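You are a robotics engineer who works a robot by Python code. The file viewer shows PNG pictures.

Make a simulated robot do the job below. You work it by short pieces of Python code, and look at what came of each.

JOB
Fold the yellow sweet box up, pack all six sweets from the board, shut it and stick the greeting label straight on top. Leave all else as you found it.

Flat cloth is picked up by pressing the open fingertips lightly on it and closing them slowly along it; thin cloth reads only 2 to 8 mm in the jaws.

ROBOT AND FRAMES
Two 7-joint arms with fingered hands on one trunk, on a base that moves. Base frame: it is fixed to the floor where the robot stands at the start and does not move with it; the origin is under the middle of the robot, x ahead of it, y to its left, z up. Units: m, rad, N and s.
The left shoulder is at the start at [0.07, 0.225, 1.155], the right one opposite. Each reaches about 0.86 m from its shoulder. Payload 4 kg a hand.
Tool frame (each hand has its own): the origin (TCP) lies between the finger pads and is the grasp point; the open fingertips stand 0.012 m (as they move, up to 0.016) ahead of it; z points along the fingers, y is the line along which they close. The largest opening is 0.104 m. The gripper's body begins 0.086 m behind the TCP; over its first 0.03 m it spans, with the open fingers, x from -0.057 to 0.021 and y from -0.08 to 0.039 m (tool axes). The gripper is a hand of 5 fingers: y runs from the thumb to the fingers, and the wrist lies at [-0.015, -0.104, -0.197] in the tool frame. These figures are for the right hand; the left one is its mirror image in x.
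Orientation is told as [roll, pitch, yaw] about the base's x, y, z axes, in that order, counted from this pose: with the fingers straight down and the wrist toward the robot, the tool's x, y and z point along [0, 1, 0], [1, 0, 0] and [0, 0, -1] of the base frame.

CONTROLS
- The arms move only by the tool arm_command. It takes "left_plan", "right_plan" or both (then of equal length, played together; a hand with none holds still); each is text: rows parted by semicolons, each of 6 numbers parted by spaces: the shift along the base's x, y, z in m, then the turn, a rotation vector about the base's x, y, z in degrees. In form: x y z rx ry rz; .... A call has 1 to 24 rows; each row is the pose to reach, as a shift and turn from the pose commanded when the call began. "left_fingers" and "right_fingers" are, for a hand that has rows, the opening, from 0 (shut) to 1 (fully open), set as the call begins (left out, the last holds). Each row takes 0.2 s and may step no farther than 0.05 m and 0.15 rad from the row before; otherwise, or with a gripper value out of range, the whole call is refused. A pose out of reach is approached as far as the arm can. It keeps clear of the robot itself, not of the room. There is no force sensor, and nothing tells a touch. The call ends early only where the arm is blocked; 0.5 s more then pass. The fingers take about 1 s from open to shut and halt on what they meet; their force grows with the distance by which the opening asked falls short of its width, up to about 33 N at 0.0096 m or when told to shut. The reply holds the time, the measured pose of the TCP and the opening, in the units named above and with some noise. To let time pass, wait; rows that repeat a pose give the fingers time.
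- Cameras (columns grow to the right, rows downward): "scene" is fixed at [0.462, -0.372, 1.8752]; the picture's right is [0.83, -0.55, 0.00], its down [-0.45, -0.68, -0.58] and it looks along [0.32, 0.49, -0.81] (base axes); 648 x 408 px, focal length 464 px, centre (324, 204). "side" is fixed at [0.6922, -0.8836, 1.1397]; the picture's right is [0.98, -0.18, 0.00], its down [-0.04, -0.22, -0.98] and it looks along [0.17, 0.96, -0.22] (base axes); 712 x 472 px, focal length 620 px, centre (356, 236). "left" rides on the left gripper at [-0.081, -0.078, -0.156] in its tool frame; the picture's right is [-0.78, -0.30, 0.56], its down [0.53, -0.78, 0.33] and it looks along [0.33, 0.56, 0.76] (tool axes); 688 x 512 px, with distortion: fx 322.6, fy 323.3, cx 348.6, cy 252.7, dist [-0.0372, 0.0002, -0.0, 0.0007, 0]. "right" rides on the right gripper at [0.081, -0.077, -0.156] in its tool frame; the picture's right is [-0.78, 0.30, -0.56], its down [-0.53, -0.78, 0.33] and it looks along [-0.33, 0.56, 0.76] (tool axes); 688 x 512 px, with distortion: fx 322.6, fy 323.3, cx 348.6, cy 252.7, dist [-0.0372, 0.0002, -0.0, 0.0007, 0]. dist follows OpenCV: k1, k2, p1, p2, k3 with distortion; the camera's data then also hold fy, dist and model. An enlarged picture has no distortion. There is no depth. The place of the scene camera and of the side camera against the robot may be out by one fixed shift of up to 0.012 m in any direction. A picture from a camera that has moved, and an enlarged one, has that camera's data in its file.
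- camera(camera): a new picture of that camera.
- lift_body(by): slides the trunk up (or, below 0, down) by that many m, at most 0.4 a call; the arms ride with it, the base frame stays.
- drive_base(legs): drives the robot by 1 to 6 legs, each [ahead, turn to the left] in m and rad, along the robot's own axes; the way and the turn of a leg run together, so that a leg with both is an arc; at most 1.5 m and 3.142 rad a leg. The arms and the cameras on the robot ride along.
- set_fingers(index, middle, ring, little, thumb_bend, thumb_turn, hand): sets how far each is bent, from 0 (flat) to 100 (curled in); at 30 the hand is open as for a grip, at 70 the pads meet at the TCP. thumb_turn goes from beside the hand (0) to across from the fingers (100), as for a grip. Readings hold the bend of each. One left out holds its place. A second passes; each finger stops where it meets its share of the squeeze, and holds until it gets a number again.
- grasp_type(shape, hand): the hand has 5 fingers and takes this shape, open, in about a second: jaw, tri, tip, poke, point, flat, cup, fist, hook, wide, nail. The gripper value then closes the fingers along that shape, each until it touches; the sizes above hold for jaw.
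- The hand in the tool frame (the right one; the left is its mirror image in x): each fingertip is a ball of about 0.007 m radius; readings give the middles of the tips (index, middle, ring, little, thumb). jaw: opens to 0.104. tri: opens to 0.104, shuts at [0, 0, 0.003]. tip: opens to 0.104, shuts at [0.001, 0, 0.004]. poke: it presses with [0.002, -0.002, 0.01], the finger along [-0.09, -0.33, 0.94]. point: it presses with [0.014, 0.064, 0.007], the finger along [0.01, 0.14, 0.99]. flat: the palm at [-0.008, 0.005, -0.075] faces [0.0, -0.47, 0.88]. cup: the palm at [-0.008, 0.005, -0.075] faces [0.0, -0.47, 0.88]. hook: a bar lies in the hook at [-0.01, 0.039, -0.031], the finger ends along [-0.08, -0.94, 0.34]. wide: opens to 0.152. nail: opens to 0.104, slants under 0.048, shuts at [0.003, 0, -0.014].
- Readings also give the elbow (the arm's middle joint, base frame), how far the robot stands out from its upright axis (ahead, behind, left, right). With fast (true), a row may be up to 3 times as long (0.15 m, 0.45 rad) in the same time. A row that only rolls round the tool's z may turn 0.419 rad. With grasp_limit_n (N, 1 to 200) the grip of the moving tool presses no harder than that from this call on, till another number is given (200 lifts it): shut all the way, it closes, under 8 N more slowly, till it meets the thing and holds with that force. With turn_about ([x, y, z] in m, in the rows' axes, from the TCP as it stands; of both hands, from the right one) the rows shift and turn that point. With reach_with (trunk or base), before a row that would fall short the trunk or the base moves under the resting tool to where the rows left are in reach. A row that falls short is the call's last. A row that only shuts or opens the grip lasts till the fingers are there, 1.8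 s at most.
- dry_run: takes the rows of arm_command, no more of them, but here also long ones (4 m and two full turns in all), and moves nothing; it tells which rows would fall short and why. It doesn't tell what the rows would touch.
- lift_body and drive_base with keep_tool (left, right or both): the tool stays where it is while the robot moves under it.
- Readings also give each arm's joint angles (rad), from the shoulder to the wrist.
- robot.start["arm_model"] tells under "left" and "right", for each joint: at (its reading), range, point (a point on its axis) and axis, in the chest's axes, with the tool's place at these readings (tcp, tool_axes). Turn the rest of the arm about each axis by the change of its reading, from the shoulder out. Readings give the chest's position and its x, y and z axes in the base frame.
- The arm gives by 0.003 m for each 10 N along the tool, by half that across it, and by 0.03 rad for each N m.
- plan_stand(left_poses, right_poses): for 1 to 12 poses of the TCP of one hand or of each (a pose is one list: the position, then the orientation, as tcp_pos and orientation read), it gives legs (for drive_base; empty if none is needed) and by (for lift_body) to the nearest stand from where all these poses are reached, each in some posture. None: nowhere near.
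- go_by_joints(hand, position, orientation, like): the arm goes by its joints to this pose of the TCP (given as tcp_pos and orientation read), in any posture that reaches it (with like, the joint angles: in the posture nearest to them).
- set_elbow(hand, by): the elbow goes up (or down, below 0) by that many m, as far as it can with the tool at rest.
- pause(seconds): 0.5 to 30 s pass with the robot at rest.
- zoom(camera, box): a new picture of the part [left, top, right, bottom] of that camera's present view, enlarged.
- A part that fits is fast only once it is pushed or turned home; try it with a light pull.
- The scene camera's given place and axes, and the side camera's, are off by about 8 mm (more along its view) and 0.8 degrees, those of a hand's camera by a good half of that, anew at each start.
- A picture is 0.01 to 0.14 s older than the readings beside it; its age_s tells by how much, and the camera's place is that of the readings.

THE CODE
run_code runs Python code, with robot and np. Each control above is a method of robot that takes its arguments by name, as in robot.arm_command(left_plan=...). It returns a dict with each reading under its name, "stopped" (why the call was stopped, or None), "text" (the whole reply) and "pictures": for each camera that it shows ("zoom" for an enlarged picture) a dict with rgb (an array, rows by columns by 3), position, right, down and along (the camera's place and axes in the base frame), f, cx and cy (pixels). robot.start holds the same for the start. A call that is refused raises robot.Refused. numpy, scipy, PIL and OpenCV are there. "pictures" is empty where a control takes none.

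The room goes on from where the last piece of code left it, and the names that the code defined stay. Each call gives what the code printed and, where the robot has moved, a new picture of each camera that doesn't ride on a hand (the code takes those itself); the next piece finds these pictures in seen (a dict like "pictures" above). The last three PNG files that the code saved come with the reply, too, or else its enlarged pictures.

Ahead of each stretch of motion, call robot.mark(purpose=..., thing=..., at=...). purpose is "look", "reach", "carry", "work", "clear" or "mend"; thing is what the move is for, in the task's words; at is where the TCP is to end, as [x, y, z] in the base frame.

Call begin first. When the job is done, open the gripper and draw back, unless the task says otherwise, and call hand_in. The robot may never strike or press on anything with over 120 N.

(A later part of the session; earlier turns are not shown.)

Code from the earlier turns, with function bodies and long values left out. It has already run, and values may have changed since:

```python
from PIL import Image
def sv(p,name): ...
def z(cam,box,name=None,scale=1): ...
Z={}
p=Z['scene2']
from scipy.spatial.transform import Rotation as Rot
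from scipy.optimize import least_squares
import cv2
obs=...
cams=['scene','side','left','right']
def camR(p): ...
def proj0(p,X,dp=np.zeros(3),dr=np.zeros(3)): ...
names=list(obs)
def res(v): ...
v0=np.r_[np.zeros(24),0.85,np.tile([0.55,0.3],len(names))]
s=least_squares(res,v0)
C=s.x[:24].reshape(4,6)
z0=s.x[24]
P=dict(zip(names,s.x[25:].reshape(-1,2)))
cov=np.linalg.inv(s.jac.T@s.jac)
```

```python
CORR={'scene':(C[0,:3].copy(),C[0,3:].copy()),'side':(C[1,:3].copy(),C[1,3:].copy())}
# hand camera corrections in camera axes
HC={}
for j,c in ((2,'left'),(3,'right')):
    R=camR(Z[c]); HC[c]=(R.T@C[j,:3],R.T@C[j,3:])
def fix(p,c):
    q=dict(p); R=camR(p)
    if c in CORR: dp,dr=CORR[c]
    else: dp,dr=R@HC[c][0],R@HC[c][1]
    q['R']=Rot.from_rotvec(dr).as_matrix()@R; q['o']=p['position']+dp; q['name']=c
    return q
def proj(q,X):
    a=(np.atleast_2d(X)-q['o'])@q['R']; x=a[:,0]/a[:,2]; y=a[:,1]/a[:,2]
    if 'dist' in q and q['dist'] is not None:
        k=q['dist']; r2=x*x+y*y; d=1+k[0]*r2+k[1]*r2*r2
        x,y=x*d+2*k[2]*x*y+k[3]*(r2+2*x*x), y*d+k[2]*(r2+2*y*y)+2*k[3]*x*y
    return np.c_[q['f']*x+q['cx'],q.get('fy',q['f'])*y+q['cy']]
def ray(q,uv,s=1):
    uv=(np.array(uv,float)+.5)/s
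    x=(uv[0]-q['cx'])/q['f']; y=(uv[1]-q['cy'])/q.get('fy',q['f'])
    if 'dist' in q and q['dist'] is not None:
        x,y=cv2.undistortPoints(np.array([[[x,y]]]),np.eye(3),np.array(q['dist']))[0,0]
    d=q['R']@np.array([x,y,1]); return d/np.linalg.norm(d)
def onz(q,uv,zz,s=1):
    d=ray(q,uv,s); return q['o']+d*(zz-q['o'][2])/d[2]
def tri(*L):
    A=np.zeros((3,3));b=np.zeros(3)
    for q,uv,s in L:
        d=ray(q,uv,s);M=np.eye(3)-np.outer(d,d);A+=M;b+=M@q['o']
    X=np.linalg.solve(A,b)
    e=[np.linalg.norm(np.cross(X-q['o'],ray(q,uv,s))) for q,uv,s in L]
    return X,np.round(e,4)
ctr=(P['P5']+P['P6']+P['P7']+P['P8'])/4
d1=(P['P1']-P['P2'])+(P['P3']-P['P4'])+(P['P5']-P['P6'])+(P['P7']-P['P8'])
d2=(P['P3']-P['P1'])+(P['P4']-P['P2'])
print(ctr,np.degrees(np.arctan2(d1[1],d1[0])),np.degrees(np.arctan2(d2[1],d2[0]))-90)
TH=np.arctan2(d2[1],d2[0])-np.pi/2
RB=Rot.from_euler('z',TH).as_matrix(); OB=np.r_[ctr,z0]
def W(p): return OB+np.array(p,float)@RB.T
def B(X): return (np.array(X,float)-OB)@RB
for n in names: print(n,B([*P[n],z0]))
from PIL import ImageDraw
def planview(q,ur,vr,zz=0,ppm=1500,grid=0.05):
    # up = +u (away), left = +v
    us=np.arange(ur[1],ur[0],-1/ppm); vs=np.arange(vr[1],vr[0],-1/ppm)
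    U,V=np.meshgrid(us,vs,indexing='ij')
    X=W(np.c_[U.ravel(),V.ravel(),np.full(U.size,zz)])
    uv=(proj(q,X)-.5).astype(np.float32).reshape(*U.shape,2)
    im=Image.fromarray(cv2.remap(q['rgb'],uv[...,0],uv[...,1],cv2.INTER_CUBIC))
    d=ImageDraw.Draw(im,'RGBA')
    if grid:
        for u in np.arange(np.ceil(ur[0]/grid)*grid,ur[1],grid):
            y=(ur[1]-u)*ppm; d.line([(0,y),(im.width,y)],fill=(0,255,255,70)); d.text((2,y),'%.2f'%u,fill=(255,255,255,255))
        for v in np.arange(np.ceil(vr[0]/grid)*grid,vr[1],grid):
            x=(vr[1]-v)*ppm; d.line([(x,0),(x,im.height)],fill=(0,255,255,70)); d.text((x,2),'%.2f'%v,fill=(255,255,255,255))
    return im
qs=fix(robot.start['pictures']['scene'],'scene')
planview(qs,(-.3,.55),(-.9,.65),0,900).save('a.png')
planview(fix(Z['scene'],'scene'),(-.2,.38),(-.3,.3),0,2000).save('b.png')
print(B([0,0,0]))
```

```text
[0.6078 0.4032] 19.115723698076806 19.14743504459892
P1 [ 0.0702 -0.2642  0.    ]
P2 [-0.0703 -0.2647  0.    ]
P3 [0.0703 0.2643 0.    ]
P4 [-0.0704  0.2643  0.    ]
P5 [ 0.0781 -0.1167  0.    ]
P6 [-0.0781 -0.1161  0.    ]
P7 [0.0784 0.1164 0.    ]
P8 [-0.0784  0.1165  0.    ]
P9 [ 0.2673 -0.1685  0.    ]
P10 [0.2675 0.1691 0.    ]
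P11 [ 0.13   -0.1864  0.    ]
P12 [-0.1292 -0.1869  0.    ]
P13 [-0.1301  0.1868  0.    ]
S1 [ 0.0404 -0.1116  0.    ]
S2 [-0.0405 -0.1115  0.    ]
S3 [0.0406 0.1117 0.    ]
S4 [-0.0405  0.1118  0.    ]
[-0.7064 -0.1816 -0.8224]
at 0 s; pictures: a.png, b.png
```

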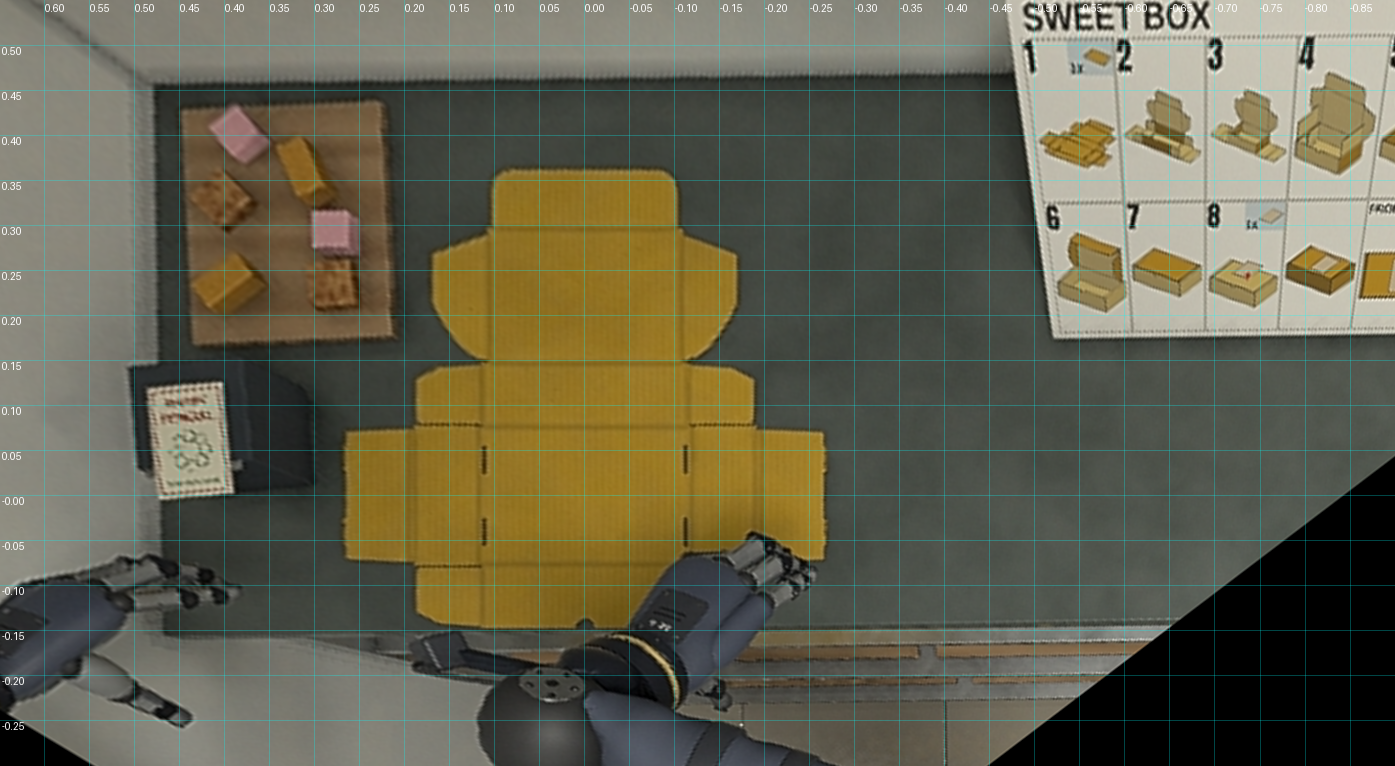

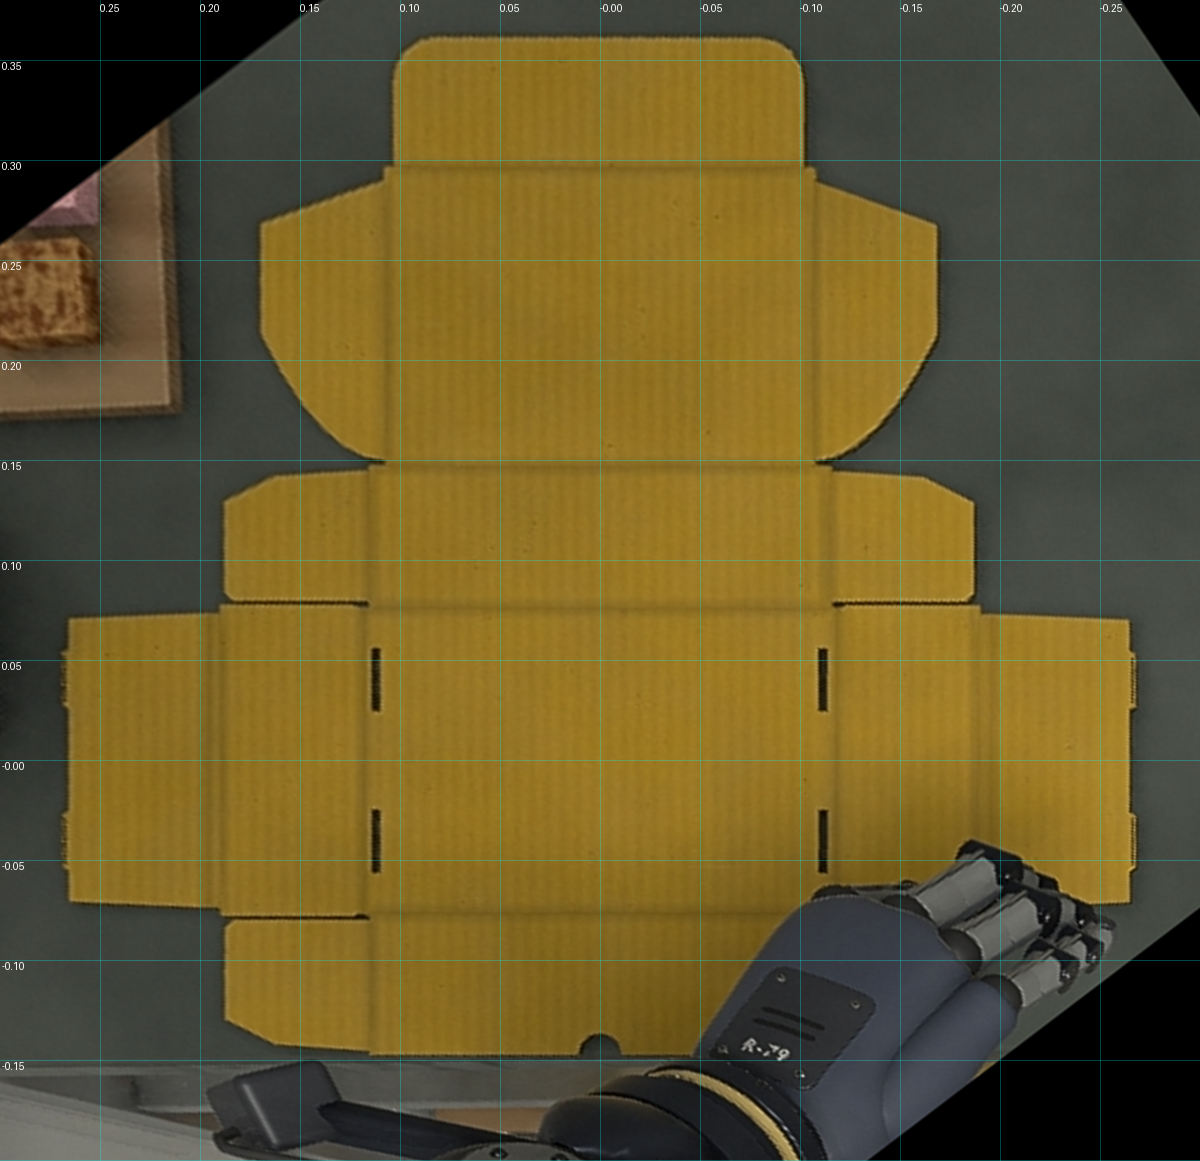

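```python
z('right',[270,360,370,450],'a.png',1.5)
z('side',[80,30,200,130],'b.png',1.5)
z('side',[190,240,310,305],'c.png',1.5)
```

```text
at 0 s; pictures: a.png, b.png, c.png
```

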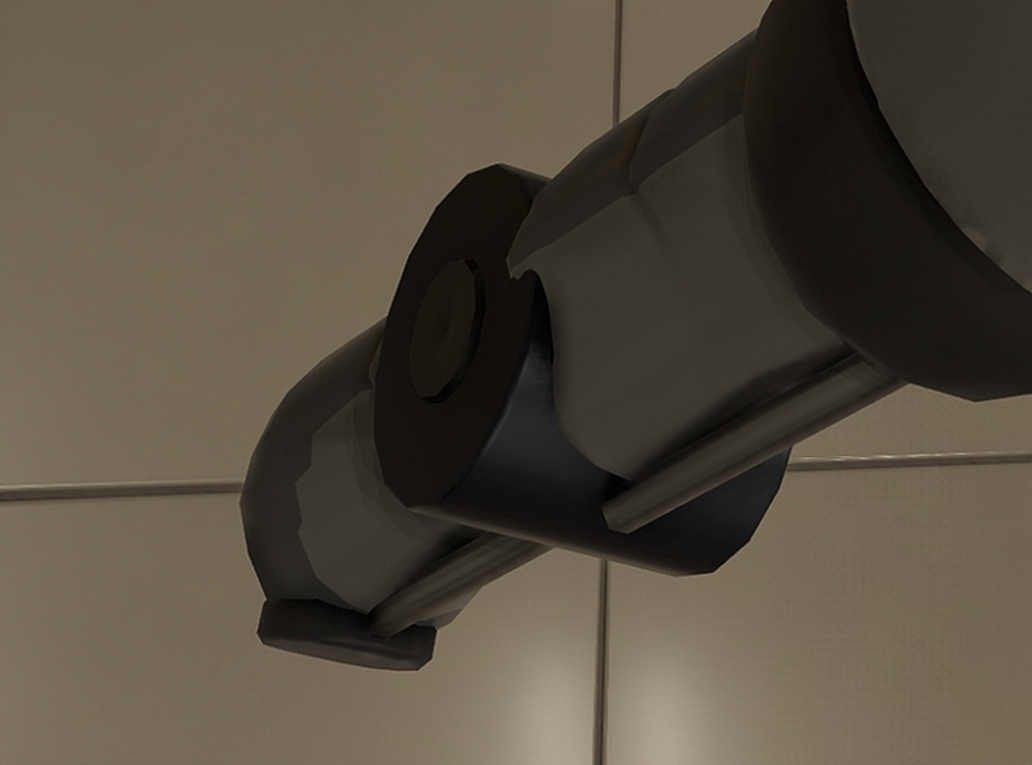

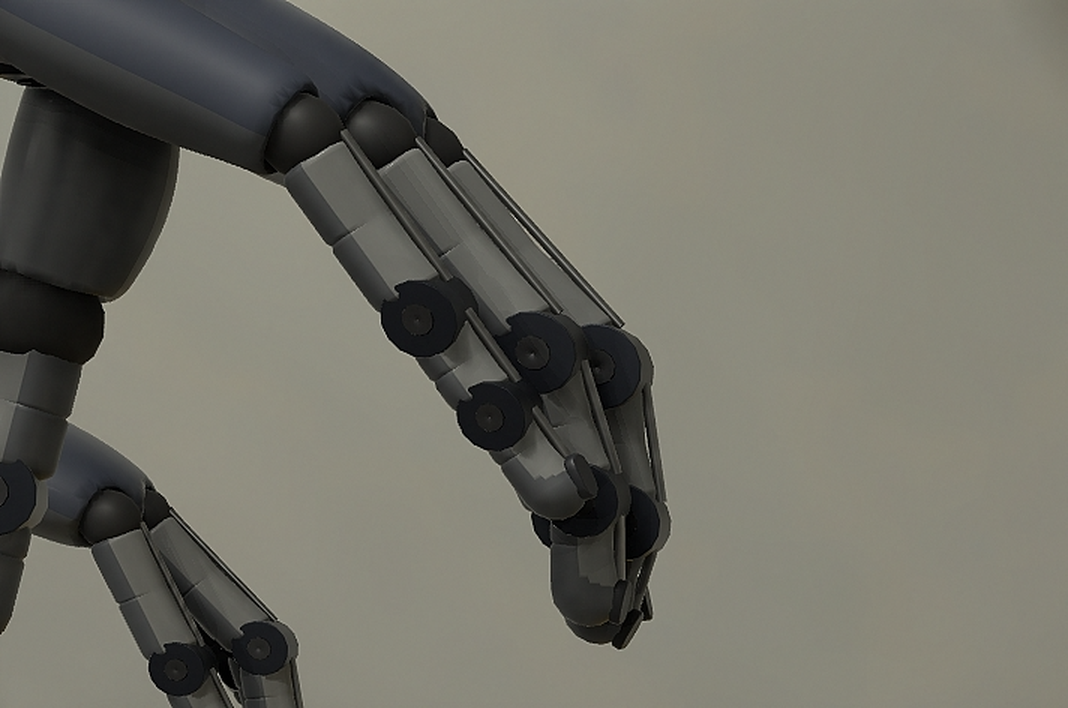

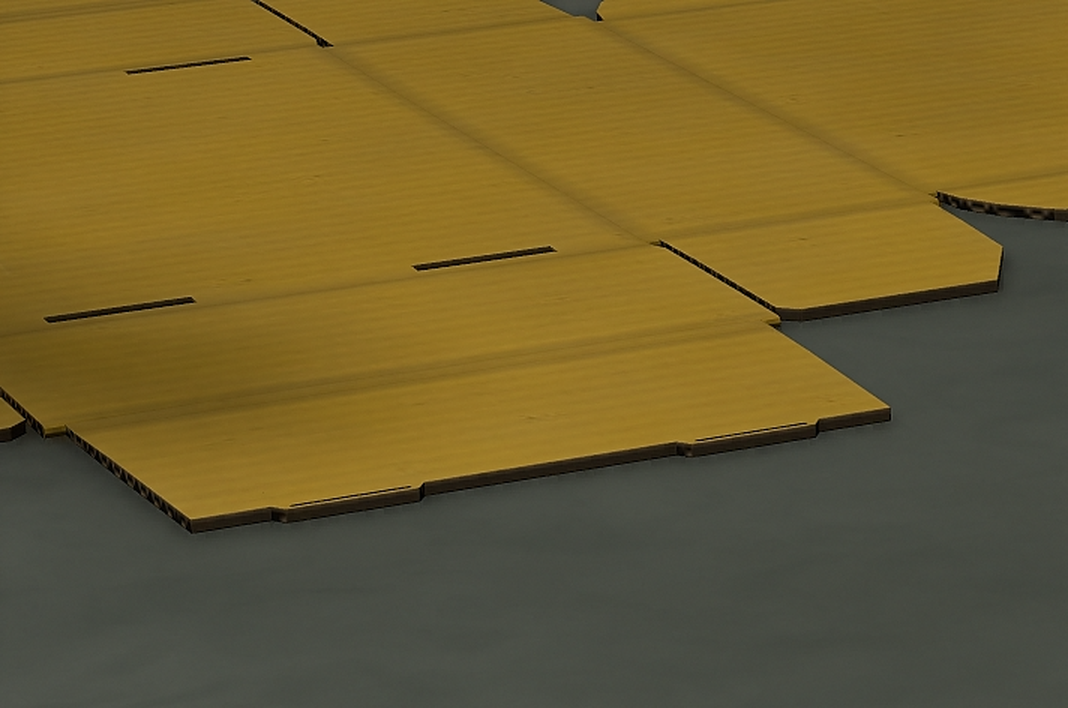

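```python
R0=np.array([[0,1,0],[1,0,0],[0,0,-1.]]).T
def Rt(o): return Rot.from_euler('xyz',o).as_matrix()@R0
def eul(R): return Rot.from_matrix(R@R0.T).as_euler('xyz')
st=robot.start
def tipsW(r,h): return np.array(r[h+'_tcp_pos'])+np.array(r[h+'_fingertips'])@Rt(r[h+'_orientation']).T
pa=fix(z('side',[0,0,220,160],'a.png',2),'side'); pb=fix(z('scene',[90,210,280,330],'b.png',2),'scene')
def overlay(q,pts,name,s=2,lines=(),col=(255,0,0)):
    im=Image.fromarray(q['rgb']).resize((int(q['rgb'].shape[1]*s),int(q['rgb'].shape[0]*s)),Image.LANCZOS); d=ImageDraw.Draw(im)
    if len(pts):
      for u,v in proj(q,pts)*s-.5: d.ellipse([u-3,v-3,u+3,v+3],outline=col)
    for L in lines:
        d.line([tuple(x) for x in proj(q,L)*s-.5],fill=(0,255,255))
    im.save(name); return im
T=np.r_[tipsW(st,'right'),tipsW(st,'left')]
overlay(pa,T,'a.png'); overlay(pb,T,'b.png')
pc=fix(z('scene',[0,100,110,200]),'scene'); overlay(pc,T,'c.png',1.5)
```

```text
at 0 s; pictures: a.png, b.png, c.png
```

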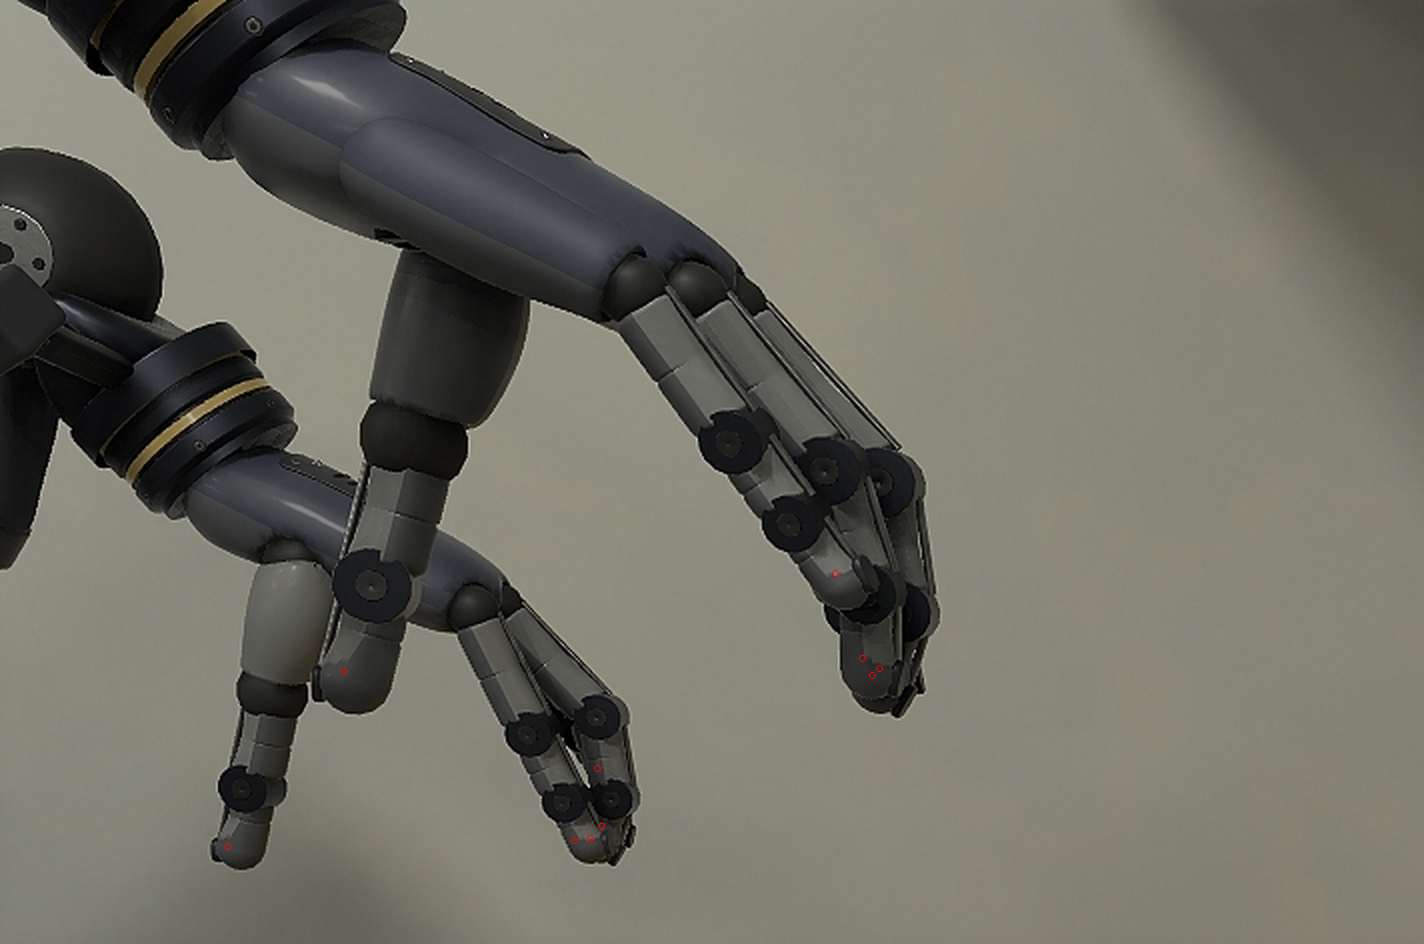

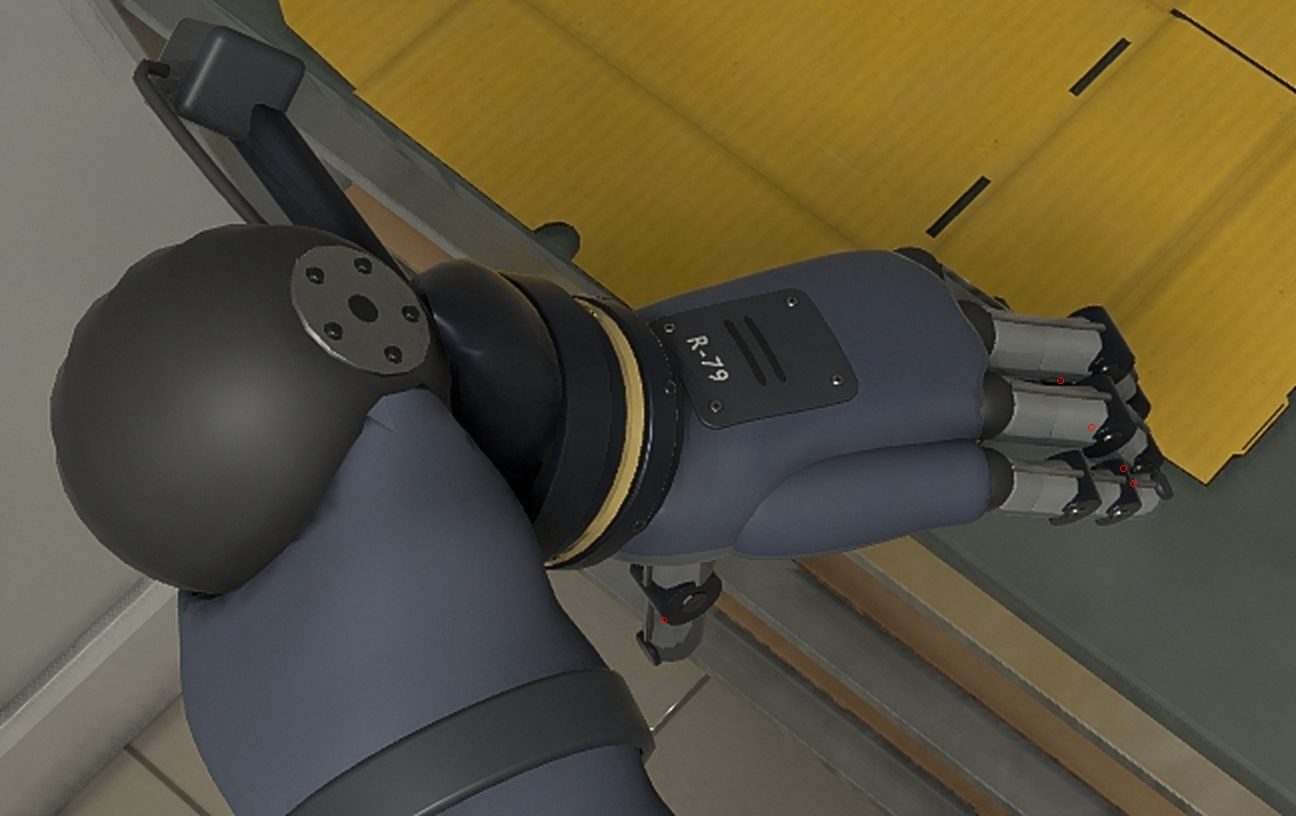

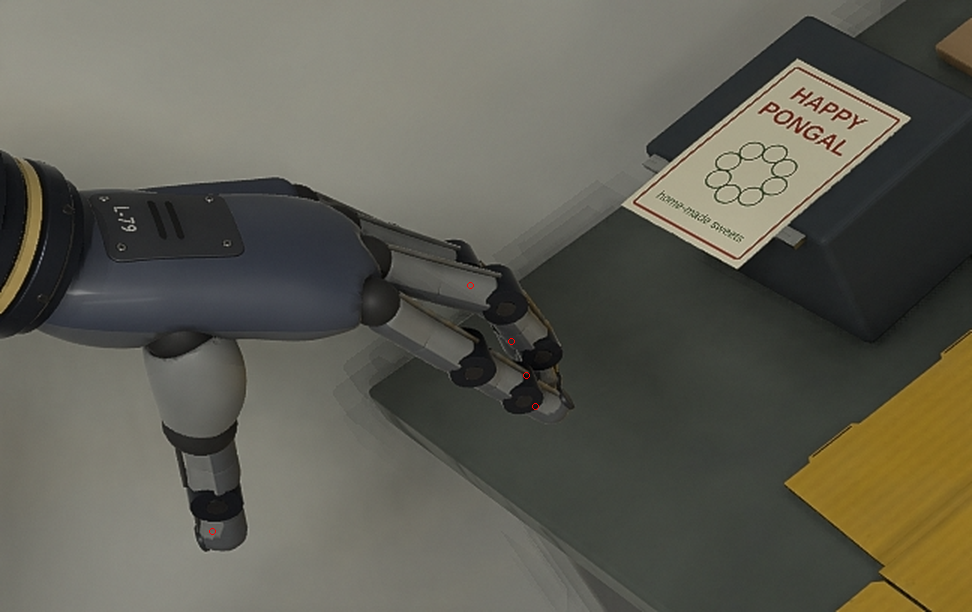

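```python
pr_=z('right',[260,190,420,450]); pl_=z('left',[290,190,430,440])
overlay(fix(pr_,'right'),tipsW(st,'right'),'a.png'); overlay(fix(pl_,'left'),tipsW(st,'left'),'b.png')
```

```text
at 0 s; pictures: a.png, b.png
```

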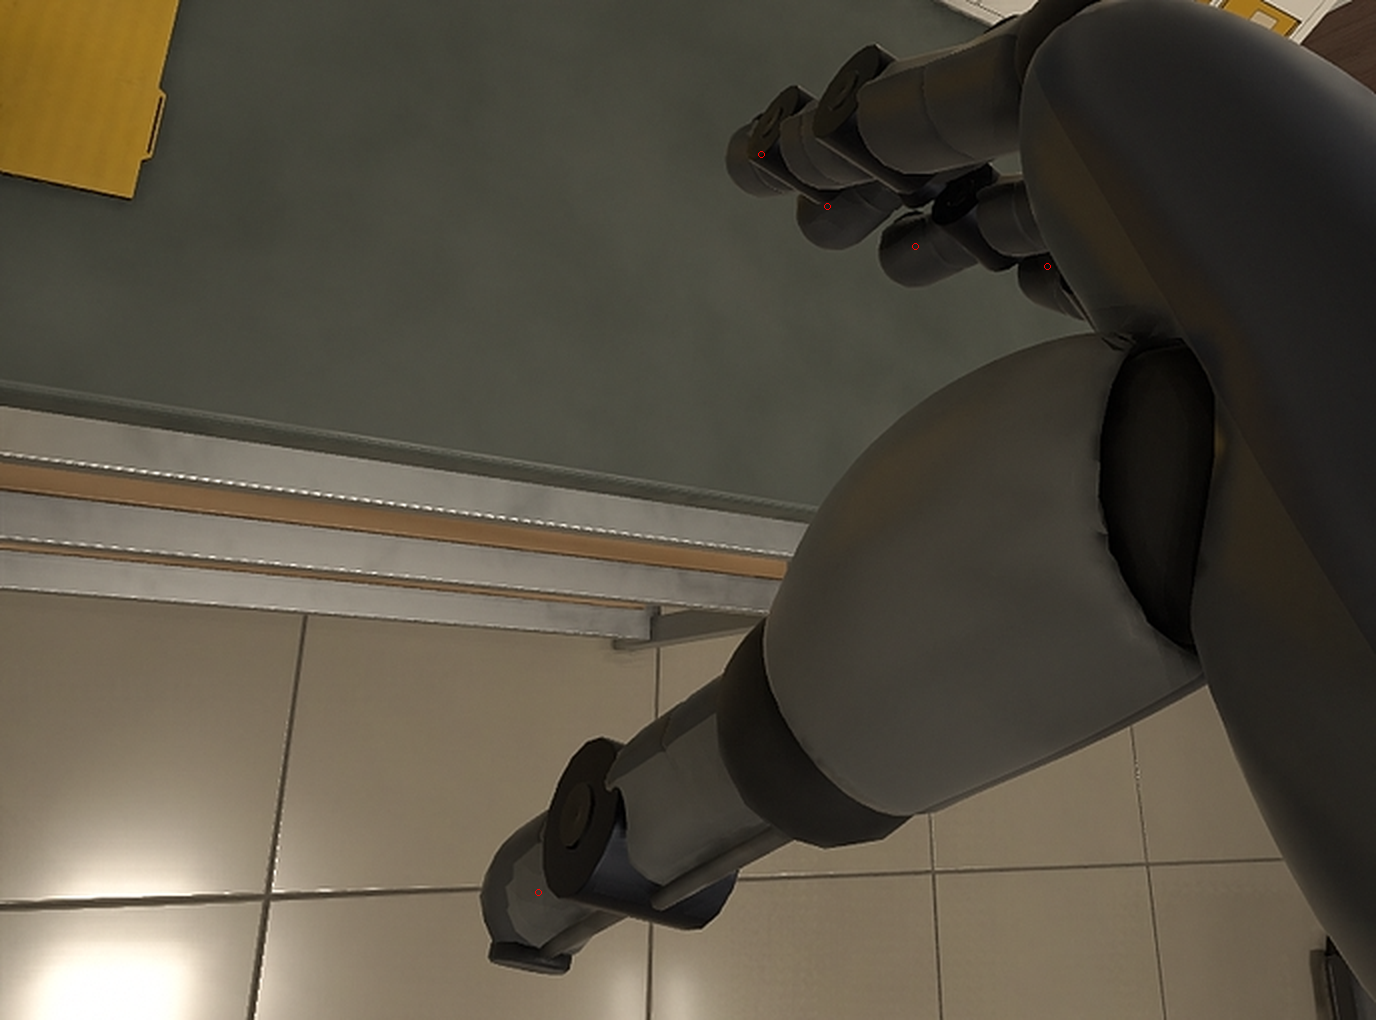

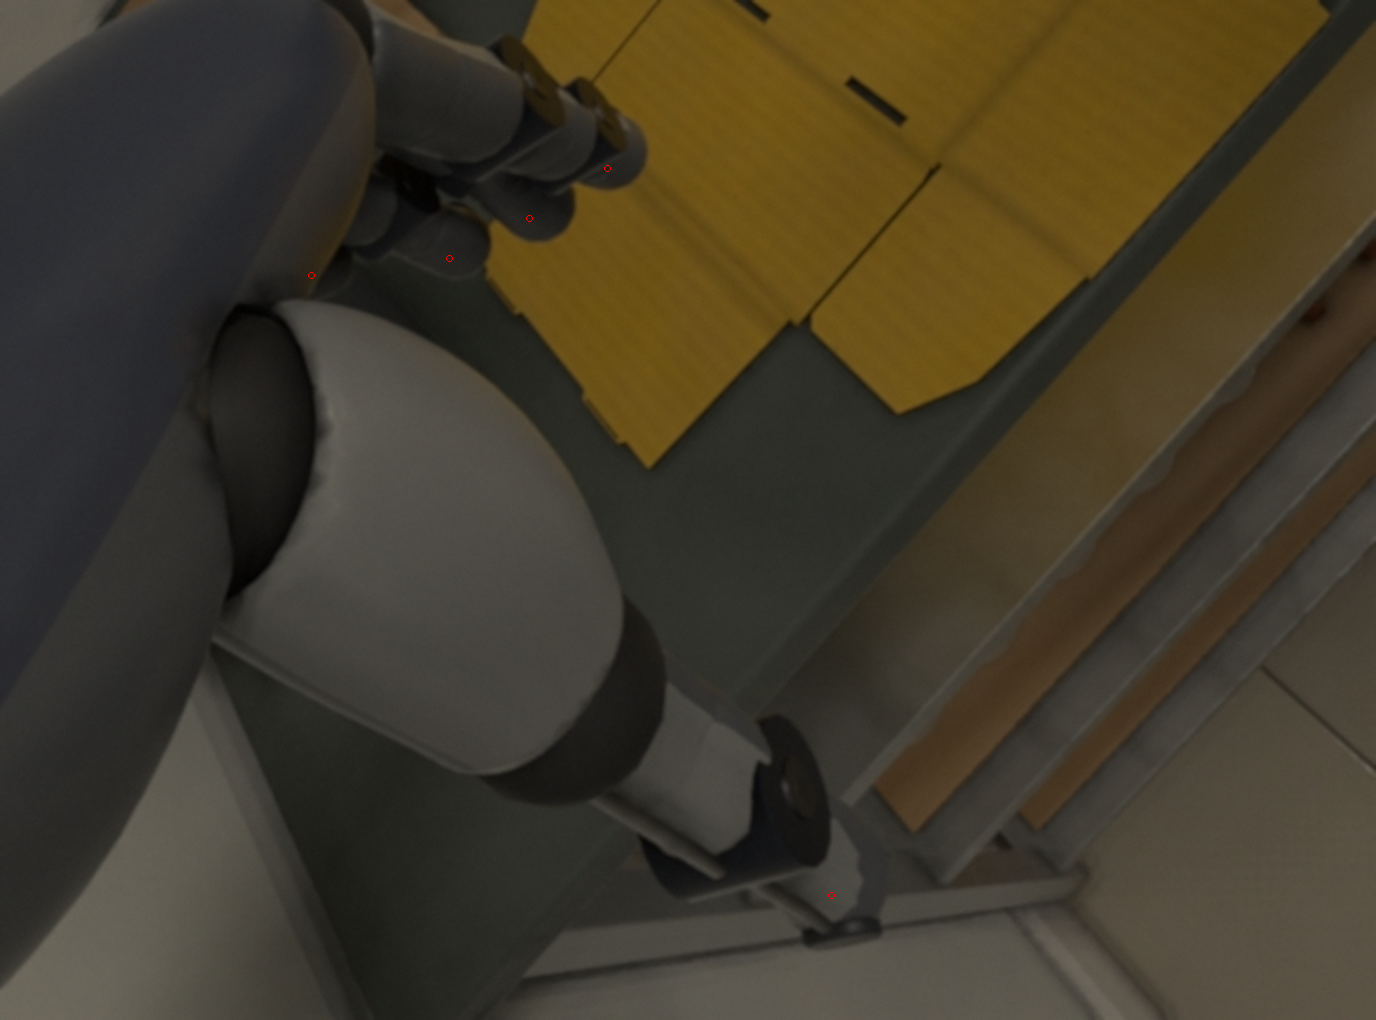

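```python
rs=[robot.camera(camera='side') for _ in range(8)]
print(rs[0].keys())
try:
    TR=np.mean([tipsW(r,'right') for r in rs],0); TL=np.mean([tipsW(r,'left') for r in rs],0)
    print(np.std([tipsW(r,'right') for r in rs],0))
except Exception as e:
    print('no readings',e); TR=tipsW(st,'right'); TL=tipsW(st,'left')
anch=[('side',pa,2,TR[4],(357,680)),('side',pa,2,TR[3],(843,578)),('side',pa,2,TR[2],(869,667)),('side',pa,2,TL[4],(242,845)),('side',pa,2,TL[0],(589,839)),
('scene',pb,2,TR[4],(675,634)),('scene',pb,2,TR[3],(1150,497)),('scene',pc,1.5,TL[4],(224,531)),('scene',pc,1.5,TL[0],(549,406)),
('right',pr_,2,TR[0],(762,157)),('right',pr_,2,TR[1],(833,212)),('right',pr_,2,TR[2],(915,251)),('right',pr_,2,TR[4],(536,890)),
('left',pl_,2,TL[0],(611,152)),('left',pl_,2,TL[1],(538,204)),('left',pl_,2,TL[2],(453,243)),('left',pl_,2,TL[4],(835,880))]
def res2(v):
    C=v[:24].reshape(4,6); r=list(res(v))
    for c,p,sc,X,uv in anch:
        j=cams.index(c); dist=np.linalg.norm(X-p['position'])
        r+=list((proj0(p,X,C[j,:3],C[j,3:])[0]-(np.array(uv)+.5)/sc)/p['f']*dist/0.001)
    return np.array(r)
s=least_squares(res2,s.x)
C=s.x[:24].reshape(4,6); z0=s.x[24]; P=dict(zip(names,s.x[25:].reshape(-1,2)))
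cov=np.linalg.inv(s.jac.T@s.jac)
print('z0',z0,np.sqrt(cov[24,24]),'xy sd',np.sqrt(np.diag(cov)[25:27]),'rms',np.sqrt(np.mean(s.fun**2)))
print(s.fun[-34:].round(1))
for j in range(4): print(cams[j],C[j,:3],np.degrees(C[j,3:]))
CORR={'scene':(C[0,:3].copy(),C[0,3:].copy()),'side':(C[1,:3].copy(),C[1,3:].copy())}
for j,c in ((2,'left'),(3,'right')):
    R=camR(Z[c]); HC[c]=(R.T@C[j,:3],R.T@C[j,3:])
ctr=(P['P5']+P['P6']+P['P7']+P['P8'])/4
d2=(P['P3']-P['P1'])+(P['P4']-P['P2'])
TH=np.arctan2(d2[1],d2[0])-np.pi/2
RB=Rot.from_euler('z',TH).as_matrix(); OB=np.r_[ctr,z0]
print(OB,np.degrees(TH))
for n in names: print(n,B([*P[n],z0]))
z('side',[230,0,712,200],'a.png',1.5); z('scene',[250,0,648,220],'b.png',1.5)
```

```text
dict_keys(['stopped', 'text', 'taken', 'pictures'])
no readings 'right_tcp_pos'
z0 0.8236260079556296 0.0008667511402293568 xy sd [0.0011 0.0009] rms 1.108731519550538
[-1.  -1.   0.1  0.4  0.5 -0.7 -0.7  1.2 -0.8  1.4  0.5 -1.  -0.7 -0.2 -0.   0.2 -0.5  0.3  0.4  0.3 -0.6 -0.3  0.4 -0.1  0.6 -0.2 -0.1  0.3 -0.9 -0.1 -0.1
  0.  -0.4 -1.2]
scene [0.0044 0.0129 0.0013] [-0.8341  0.3536  0.2741]
side [ 0.0036  0.009  -0.0077] [0.3669 0.6219 0.2172]
left [-0.0047  0.0038  0.0055] [-0.2771  0.1736  0.4967]
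right [ 0.0015 -0.0034 -0.0018] [-0.2294  0.1132 -0.1823]
[0.6043 0.405  0.8236] 19.448623257696045
P1 [ 0.07   -0.2638  0.    ]
P2 [-0.0703 -0.2642  0.    ]
P3 [0.07   0.2628 0.    ]
P4 [-0.0702  0.2635  0.    ]
P5 [ 0.078  -0.1165  0.    ]
P6 [-0.0779 -0.1157  0.    ]
P7 [0.0782 0.1159 0.    ]
P8 [-0.0782  0.1163  0.    ]
P9 [ 0.2669 -0.1684  0.    ]
P10 [0.2668 0.1679 0.    ]
P11 [ 0.1298 -0.1862  0.    ]
P12 [-0.1291 -0.1864  0.    ]
P13 [-0.1298  0.1864  0.    ]
S1 [ 0.0404 -0.1113  0.    ]
S2 [-0.0404 -0.1112  0.    ]
S3 [0.0405 0.1113 0.    ]
S4 [-0.0405  0.1115  0.    ]
at 0 s; pictures: a.png, b.png
```

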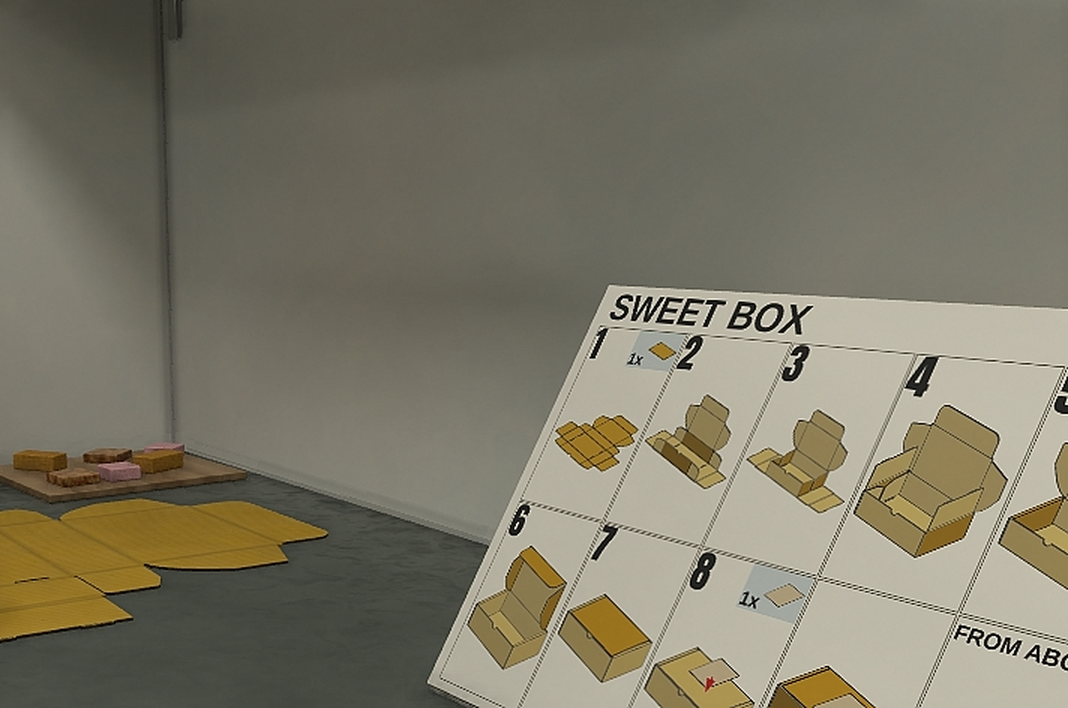

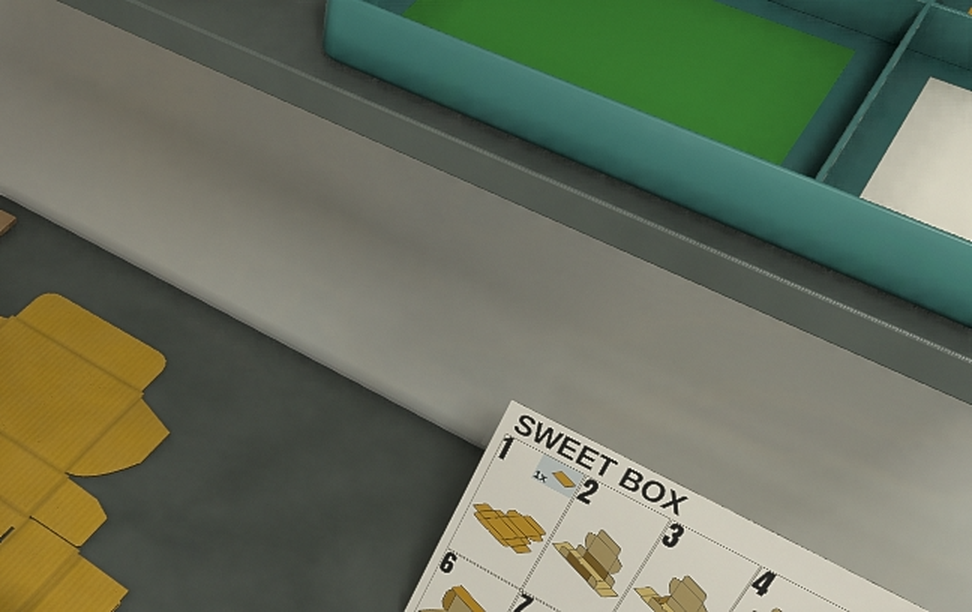

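```python
qs=fix(robot.start['pictures']['scene'],'scene'); qd=fix(robot.start['pictures']['side'],'side')
qS=fix(Z['scene'],'scene'); qD=fix(Z['side'],'side'); qS2=fix(Z['scene2'],'scene'); qL=fix(Z['left'],'left'); qR=fix(Z['right'],'right')
for zz in (1.35,1.45,1.55): print('shelf',B(onz(qs,(400,57),zz)),B(onz(qs,(640,162),zz)))
print('bracket',B(onz(qd,(308,17),1.3)))
pts={'lab_nr':((244,637),(299,270)),'lab_nl':((117,568),(247,251)),'lab_fr':((437,470),(511,247)),'lab_fl':((310,405),(458,230)),
'disp_b_nr':((392,719),(383,409)),'disp_b_fr':((559,570),(580,386)),'disp_t_nr':((340,608),(375,277)),'disp_t_fr':((516,457),(573,252)),
'board_nr':((806,587),(751,394)),'board_fr':((1168,267),(1185,340)),'board_nl':((464,394),(598,332))}
for k,(a,b) in pts.items():
    X,e=tri((qS2,a,2),(qD,b,2)); print(k,B(X),e)
# counter edge
for uv in ((0,922),(400,980),(700,1020)): print('edgeR',B(onz(qR,uv,z0-.003,2)))
for uv in ((1376,50),(900,610),(520,1020)): print('edgeL',B(onz(qL,uv,z0-.003,2)))
for uv in ((0,415),(270,730),(480,940)): print('edgeD',B(onz(qD,uv,z0-.003,2)))
print('corner',B(onz(qS2,(835,48),z0-.003,2)), B(onz(fix(pc,'scene'),(370,393),z0-.003,1.5)))
# hand joints, right hand, tool frame
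qa=fix(pa,'side'); Rr=Rt(st['right_orientation']); tr=np.array(st['right_tcp_pos'])
def hj(uv,x):
    d=ray(qa,uv,2); o=(qa['o']-tr)@Rr; d=d@Rr; return o+d*(x-o[0])/d[0]
for n,uv,x in (('litMCP',(637,285),-.047),('litPIP',(728,440),-.054),('litDIP',(788,523),-.052),('littip',(843,578),-.043),
 ('ringMCP',(697,285),-.029),('ringPIP',(825,468),-.037),('ringDIP',(868,594),-.036),('ringtip',(869,667),-.028),('midMCP',(745,297),-.01),('midPIP',(882,480),-.02),('midDIP',(910,610),-.019),
 ('thCMC',(465,250),0),('thMCP',(413,437),0),('thIP',(371,584),-.01),('thtip',(357,680),0),('thnail',(316,700),0),('midnail',(897,716),-.011),('wristring_lo',(190,150),-.015),('wristring_hi',(405,15),-.015),('palm_lo',(350,225),-.04),('back',(490,95),-.015)):
    print(n,hj(uv,x))
ql=fix(pa,'side'); Rl=Rt(st['left_orientation']); tl=np.array(st['left_tcp_pos']); qc=fix(pc,'scene')
for n,a,b in (('idxMCP',(472,608),(378,302)),('idxPIP',(526,735),(472,373)),('idxDIP',(561,803),(520,402)),('midPIP',(596,717),(503,307)),('midDIP',(611,799),(541,356)),('thMCP',(272,694),(200,432)),('thIP',(240,789),(215,506)),('thCMC',(287,555),(182,340))):
    X,e=tri((qa,a,2),(qc,b,1.5)); print('L',n,(X-tl)@Rl,e)
```

```text
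shelf [ 0.242  -0.3718  0.5264] [ 0.2507 -0.7819  0.5264]
shelf [ 0.123  -0.4293  0.6264] [ 0.13   -0.7615  0.6264]
shelf [ 0.004  -0.4868  0.7264] [ 0.0094 -0.7411  0.7264]
bracket [0.2533 0.019  0.4764]
lab_nr [-0.021   0.3185  0.0708] [0.0011 0.0011]
lab_nl [-0.0303  0.3909  0.0723] [0.0003 0.0003]
lab_fr [0.0907 0.3287 0.0719] [0.0001 0.0001]
lab_fl [0.0831 0.4036 0.0723] [0. 0.]
disp_b_nr [ 0.0124  0.3009 -0.0008] [0.0001 0.0001]
disp_b_fr [ 0.1177  0.3113 -0.0021] [0. 0.]
disp_t_nr [0.0143 0.304  0.0664] [0.0002 0.0002]
disp_t_fr [0.118  0.3102 0.0693] [0.0001 0.0001]
board_nr [0.175  0.2087 0.0047] [0.0003 0.0003]
board_fr [0.4311 0.2209 0.005 ] [0.0001 0.0001]
board_nl [0.1641 0.4261 0.0047] [0.0001 0.0001]
edgeR [-0.1483 -0.0698 -0.003 ]
edgeR [-0.1463 -0.1654 -0.003 ]
edgeR [-0.143 -0.259 -0.003]
edgeL [-0.1414 -0.2591 -0.003 ]
edgeL [-0.1513 -0.0037 -0.003 ]
edgeL [-0.1493  0.2197 -0.003 ]
edgeD [-0.1566  0.4034 -0.003 ]
edgeD [-0.1512 -0.2141 -0.003 ]
edgeD [-0.1422 -0.4412 -0.003 ]
corner [ 0.4575  0.4785 -0.003 ] [-0.1541  0.4685 -0.003 ]
litMCP [-0.047   0.0199 -0.0811]
litPIP [-0.054   0.037  -0.0484]
litDIP [-0.052   0.0475 -0.0308]
littip [-0.043   0.0567 -0.019 ]
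ringMCP [-0.029   0.029  -0.0824]
ringPIP [-0.037   0.054  -0.0429]
ringDIP [-0.036   0.0607 -0.0155]
ringtip [-0.028   0.0585  0.0007]
midMCP [-0.01    0.0356 -0.0813]
midPIP [-0.02    0.0635 -0.0407]
midDIP [-0.019   0.0672 -0.0118]
thCMC [ 0.     -0.0254 -0.0921]
thMCP [ 0.     -0.0407 -0.0515]
thIP [-0.01   -0.0505 -0.019 ]
thtip [ 0.     -0.0585  0.0024]
thnail [ 0.     -0.0678  0.0067]
midnail [-0.011   0.0613  0.0123]
wristring_lo [-0.015  -0.0763 -0.1116]
wristring_hi [-0.015  -0.0292 -0.1399]
palm_lo [-0.04   -0.0387 -0.0938]
back [-0.015  -0.0133 -0.1235]
L idxMCP [-0.0122  0.0293 -0.0787] [0.0006 0.0006]
L idxPIP [-0.0152  0.0427 -0.0351] [0. 0.]
L idxDIP [-0.013   0.0511 -0.0113] [0.0004 0.0004]
L midPIP [ 0.0046  0.0622 -0.0403] [0. 0.]
L midDIP [ 0.0046  0.0643 -0.0114] [0.0002 0.0002]
L thMCP [-0.0059 -0.0421 -0.0503] [0.0009 0.0009]
L thIP [-0.0085 -0.0543 -0.0183] [0.0001 0.0001]
L thCMC [-0.0144 -0.028  -0.0972] [0.0006 0.0006]
at 0 s; pictures: none, as the robot has not moved
```

```python
import inspect
print([m for m in dir(robot) if not m.startswith('_')])
AM=st['arm_model']
def fk(h,q):
    m=AM[h]; T=np.eye(4); pts=[]
    for i in range(7):
        p=np.array(m['point'][i]); a=np.array(m['axis'][i]); a=a/np.linalg.norm(a)
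        pts.append(T[:3,:3]@p+T[:3,3])
        R=Rot.from_rotvec(a*(q[i]-m['at'][i])).as_matrix(); M=np.eye(4); M[:3,:3]=R; M[:3,3]=p-R@p; T=T@M
    return T[:3,:3]@np.array(m['tcp'])+T[:3,3], T[:3,:3]@np.array(m['tool_axes']).T, np.array(pts)
def ik(h,p,R,q0,w=0.003):
    rg=np.array(AM[h]['range']); q0=np.clip(q0,rg[:,0]+.021,rg[:,1]-.021)
    def f(q):
        a,b,_=fk(h,q); return np.r_[a-p,0.2*Rot.from_matrix(b@R.T).as_rotvec(),w*(q-q0)]
    s=least_squares(f,q0,bounds=(rg[:,0]+.02,rg[:,1]-.02),max_nfev=60); return s.x,np.linalg.norm(s.fun[:6])
def O(yaw=0,pitch=0,roll=0):
    # orientation in the counter frame: yaw to the left, pitch = fingers forward, roll about the hand's forward axis
    return Rot.from_euler('ZYX',[yaw,-pitch,roll],degrees=True).as_matrix()@R0
def chest(u,v,hd=0,zc=1.155): return np.array([u,v,zc-OB[2]]),Rot.from_euler('z',hd,degrees=True).as_matrix()
def test(h,p,R,ch,q0=None):
    c,Rc=ch
    if q0 is None: q0=np.array(AM[h]['at'])
    q,e=ik(h,(np.array(p)-c)@Rc,Rc.T@R,q0); pts=fk(h,q)[2]@Rc.T+c
    return q,e,pts[3],pts[5]
print('robot in counter frame',B([0,0,OB[2]]))
for u in (-.68,-.62,-.56):
  ch=chest(u,-.15); print('stand',u)
  for n,h,p,R in (('hold0','left',(0,0,.01),O(-10)),('hold1','left',(-.1,-.12,.01),O(-10)),
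    ('front','right',(-.26,-.22,-.06),O(40,47)),('wing','right',(.13,-.33,0.0),O(70,20)),('tuck','right',(.22,-.15,.01),O(10,0)),
    ('sideR','right',(-.2,-.38,-.06),O(20,47)),('sideL','left',(-.2,.14,-.06),O(-20,47)),('pinchR','right',(-.1,-.235,.04),O(90)),('pinchL','left',(-.1,0,.04),O(-90))):
    q,e,el,wr=test(h,p,R,ch); print(n,round(e,3),q.round(2),el.round(2),wr.round(2))
r=robot.dry_run(right_plan='0.05 0 -0.1 0 0 0'); print(r['text'])
```

```text
['Refused', 'start']
robot in counter frame [-0.7047 -0.1807  0.    ]
stand -0.68
hold0 0.0 [ 0.7   0.07 -0.23  1.34  0.19 -1.37  0.05] [-0.38  0.09  0.09] [-0.1   0.03  0.21]
hold1 0.0 [ 0.52 -0.04 -0.46  1.68  0.   -1.54  0.32] [-0.43  0.05  0.05] [-0.2  -0.09  0.21]
front 0.01 [-0.17  0.68 -0.61  1.97 -2.84 -0.05 -2.98] [-0.64 -0.57  0.07] [-0.41 -0.38 -0.  ]
wing 0.061 [ 1.34  0.19 -2.34  0.13 -2.84 -0.98 -1.76] [-0.29 -0.42  0.24] [ 0.   -0.46  0.16]
tuck 0.099 [ 1.34 -0.19 -1.49  0.13 -1.97  0.47 -2.8 ] [-0.3  -0.29  0.26] [-0.01 -0.21  0.19]
sideR 0.0 [-0.35  0.6  -0.19  1.9  -2.84 -0.06 -2.96] [-0.69 -0.56  0.07] [-0.4  -0.47 -0.  ]
sideL 0.0 [-0.13 -0.17  0.67  1.82  1.38 -1.04 -1.46] [-0.64  0.03  0.  ] [-0.4   0.23 -0.  ]
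pinchR 0.046 [ 1.86  0.39 -2.55  1.37 -2.84 -0.62 -1.96] [-0.31 -0.49  0.4 ] [-0.11 -0.37  0.21]
pinchL 0.0 [ 0.78  0.21 -0.19  1.3   0.99 -1.86 -1.17] [-0.37  0.14  0.11] [-0.09  0.1   0.24]
stand -0.62
hold0 0.0 [ 0.55  0.13 -0.27  1.63  0.21 -1.48  0.12] [-0.36  0.11  0.06] [-0.1   0.03  0.21]
hold1 0.0 [ 0.39 -0.   -0.53  1.9  -0.03 -1.63  0.37] [-0.41  0.06  0.03] [-0.2  -0.09  0.21]
front 0.023 [-0.33  0.74 -0.58  2.06 -2.84 -0.1  -2.98] [-0.62 -0.59  0.09] [-0.4  -0.39  0.  ]
wing 0.022 [ 1.34  0.21 -2.4   0.14 -2.79 -1.13 -1.76] [-0.24 -0.43  0.24] [ 0.06 -0.48  0.16]
tuck 0.052 [ 1.34 -0.21 -1.43  0.13 -2.    0.59 -2.84] [-0.24 -0.29  0.26] [ 0.05 -0.2   0.2 ]
sideR 0.004 [-0.56  0.61 -0.11  2.   -2.84 -0.14 -2.98] [-0.68 -0.56  0.09] [-0.4  -0.47 -0.  ]
sideL 0.0 [-0.23 -0.26  0.78  1.93  1.43 -1.17 -1.51] [-0.61  0.    0.01] [-0.4   0.23 -0.  ]
pinchR 0.063 [ 2.02  0.47 -2.55  1.92 -1.85  0.06 -2.98] [-0.27 -0.51  0.45] [-0.17 -0.33  0.22]
pinchL 0.0 [ 0.62  0.28 -0.2   1.6   1.07 -1.89 -1.03] [-0.35  0.16  0.08] [-0.09  0.1   0.24]
stand -0.56
hold0 0.0 [ 0.41  0.19 -0.29  1.87  0.21 -1.56  0.19] [-0.34  0.13  0.04] [-0.1   0.03  0.21]
hold1 0.0 [ 0.27  0.04 -0.6   2.1  -0.09 -1.71  0.42] [-0.39  0.08  0.02] [-0.2  -0.09  0.21]
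front 0.039 [-0.49  0.81 -0.56  2.13 -2.84 -0.18 -2.98] [-0.59 -0.61  0.11] [-0.38 -0.4   0.  ]
wing 0.0 [ 1.51  0.43 -2.36  0.69 -2.84 -0.94 -1.86] [-0.19 -0.5   0.3 ] [ 0.09 -0.49  0.15]
tuck 0.008 [ 1.35 -0.23 -1.44  0.15 -1.97  0.74 -2.83] [-0.18 -0.28  0.27] [ 0.11 -0.19  0.21]
sideR 0.011 [-0.77  0.63 -0.05  2.07 -2.84 -0.24 -2.98] [-0.66 -0.57  0.13] [-0.39 -0.48  0.  ]
sideL 0.0 [-0.3  -0.37  0.93  2.01  1.5  -1.32 -1.58] [-0.57 -0.03  0.03] [-0.4   0.23 -0.  ]
pinchR 0.046 [ 2.05  0.51 -2.55  2.06 -1.86  0.1  -2.98] [-0.22 -0.53  0.45] [-0.14 -0.33  0.23]
pinchL 0.0 [ 0.47  0.34 -0.19  1.85  1.14 -1.9  -0.91] [-0.33  0.18  0.06] [-0.09  0.1   0.24]
every row is in reach
right fingertips at the last pose, as now bent (base frame): [[0.615, 0.04, 1.013], [0.616, 0.023, 1.012], [0.616, 0.006, 1.016], [0.614, -0.009, 1.035], [0.498, 0.034, 1.015]]
at 0 s; pictures: scene, side
```

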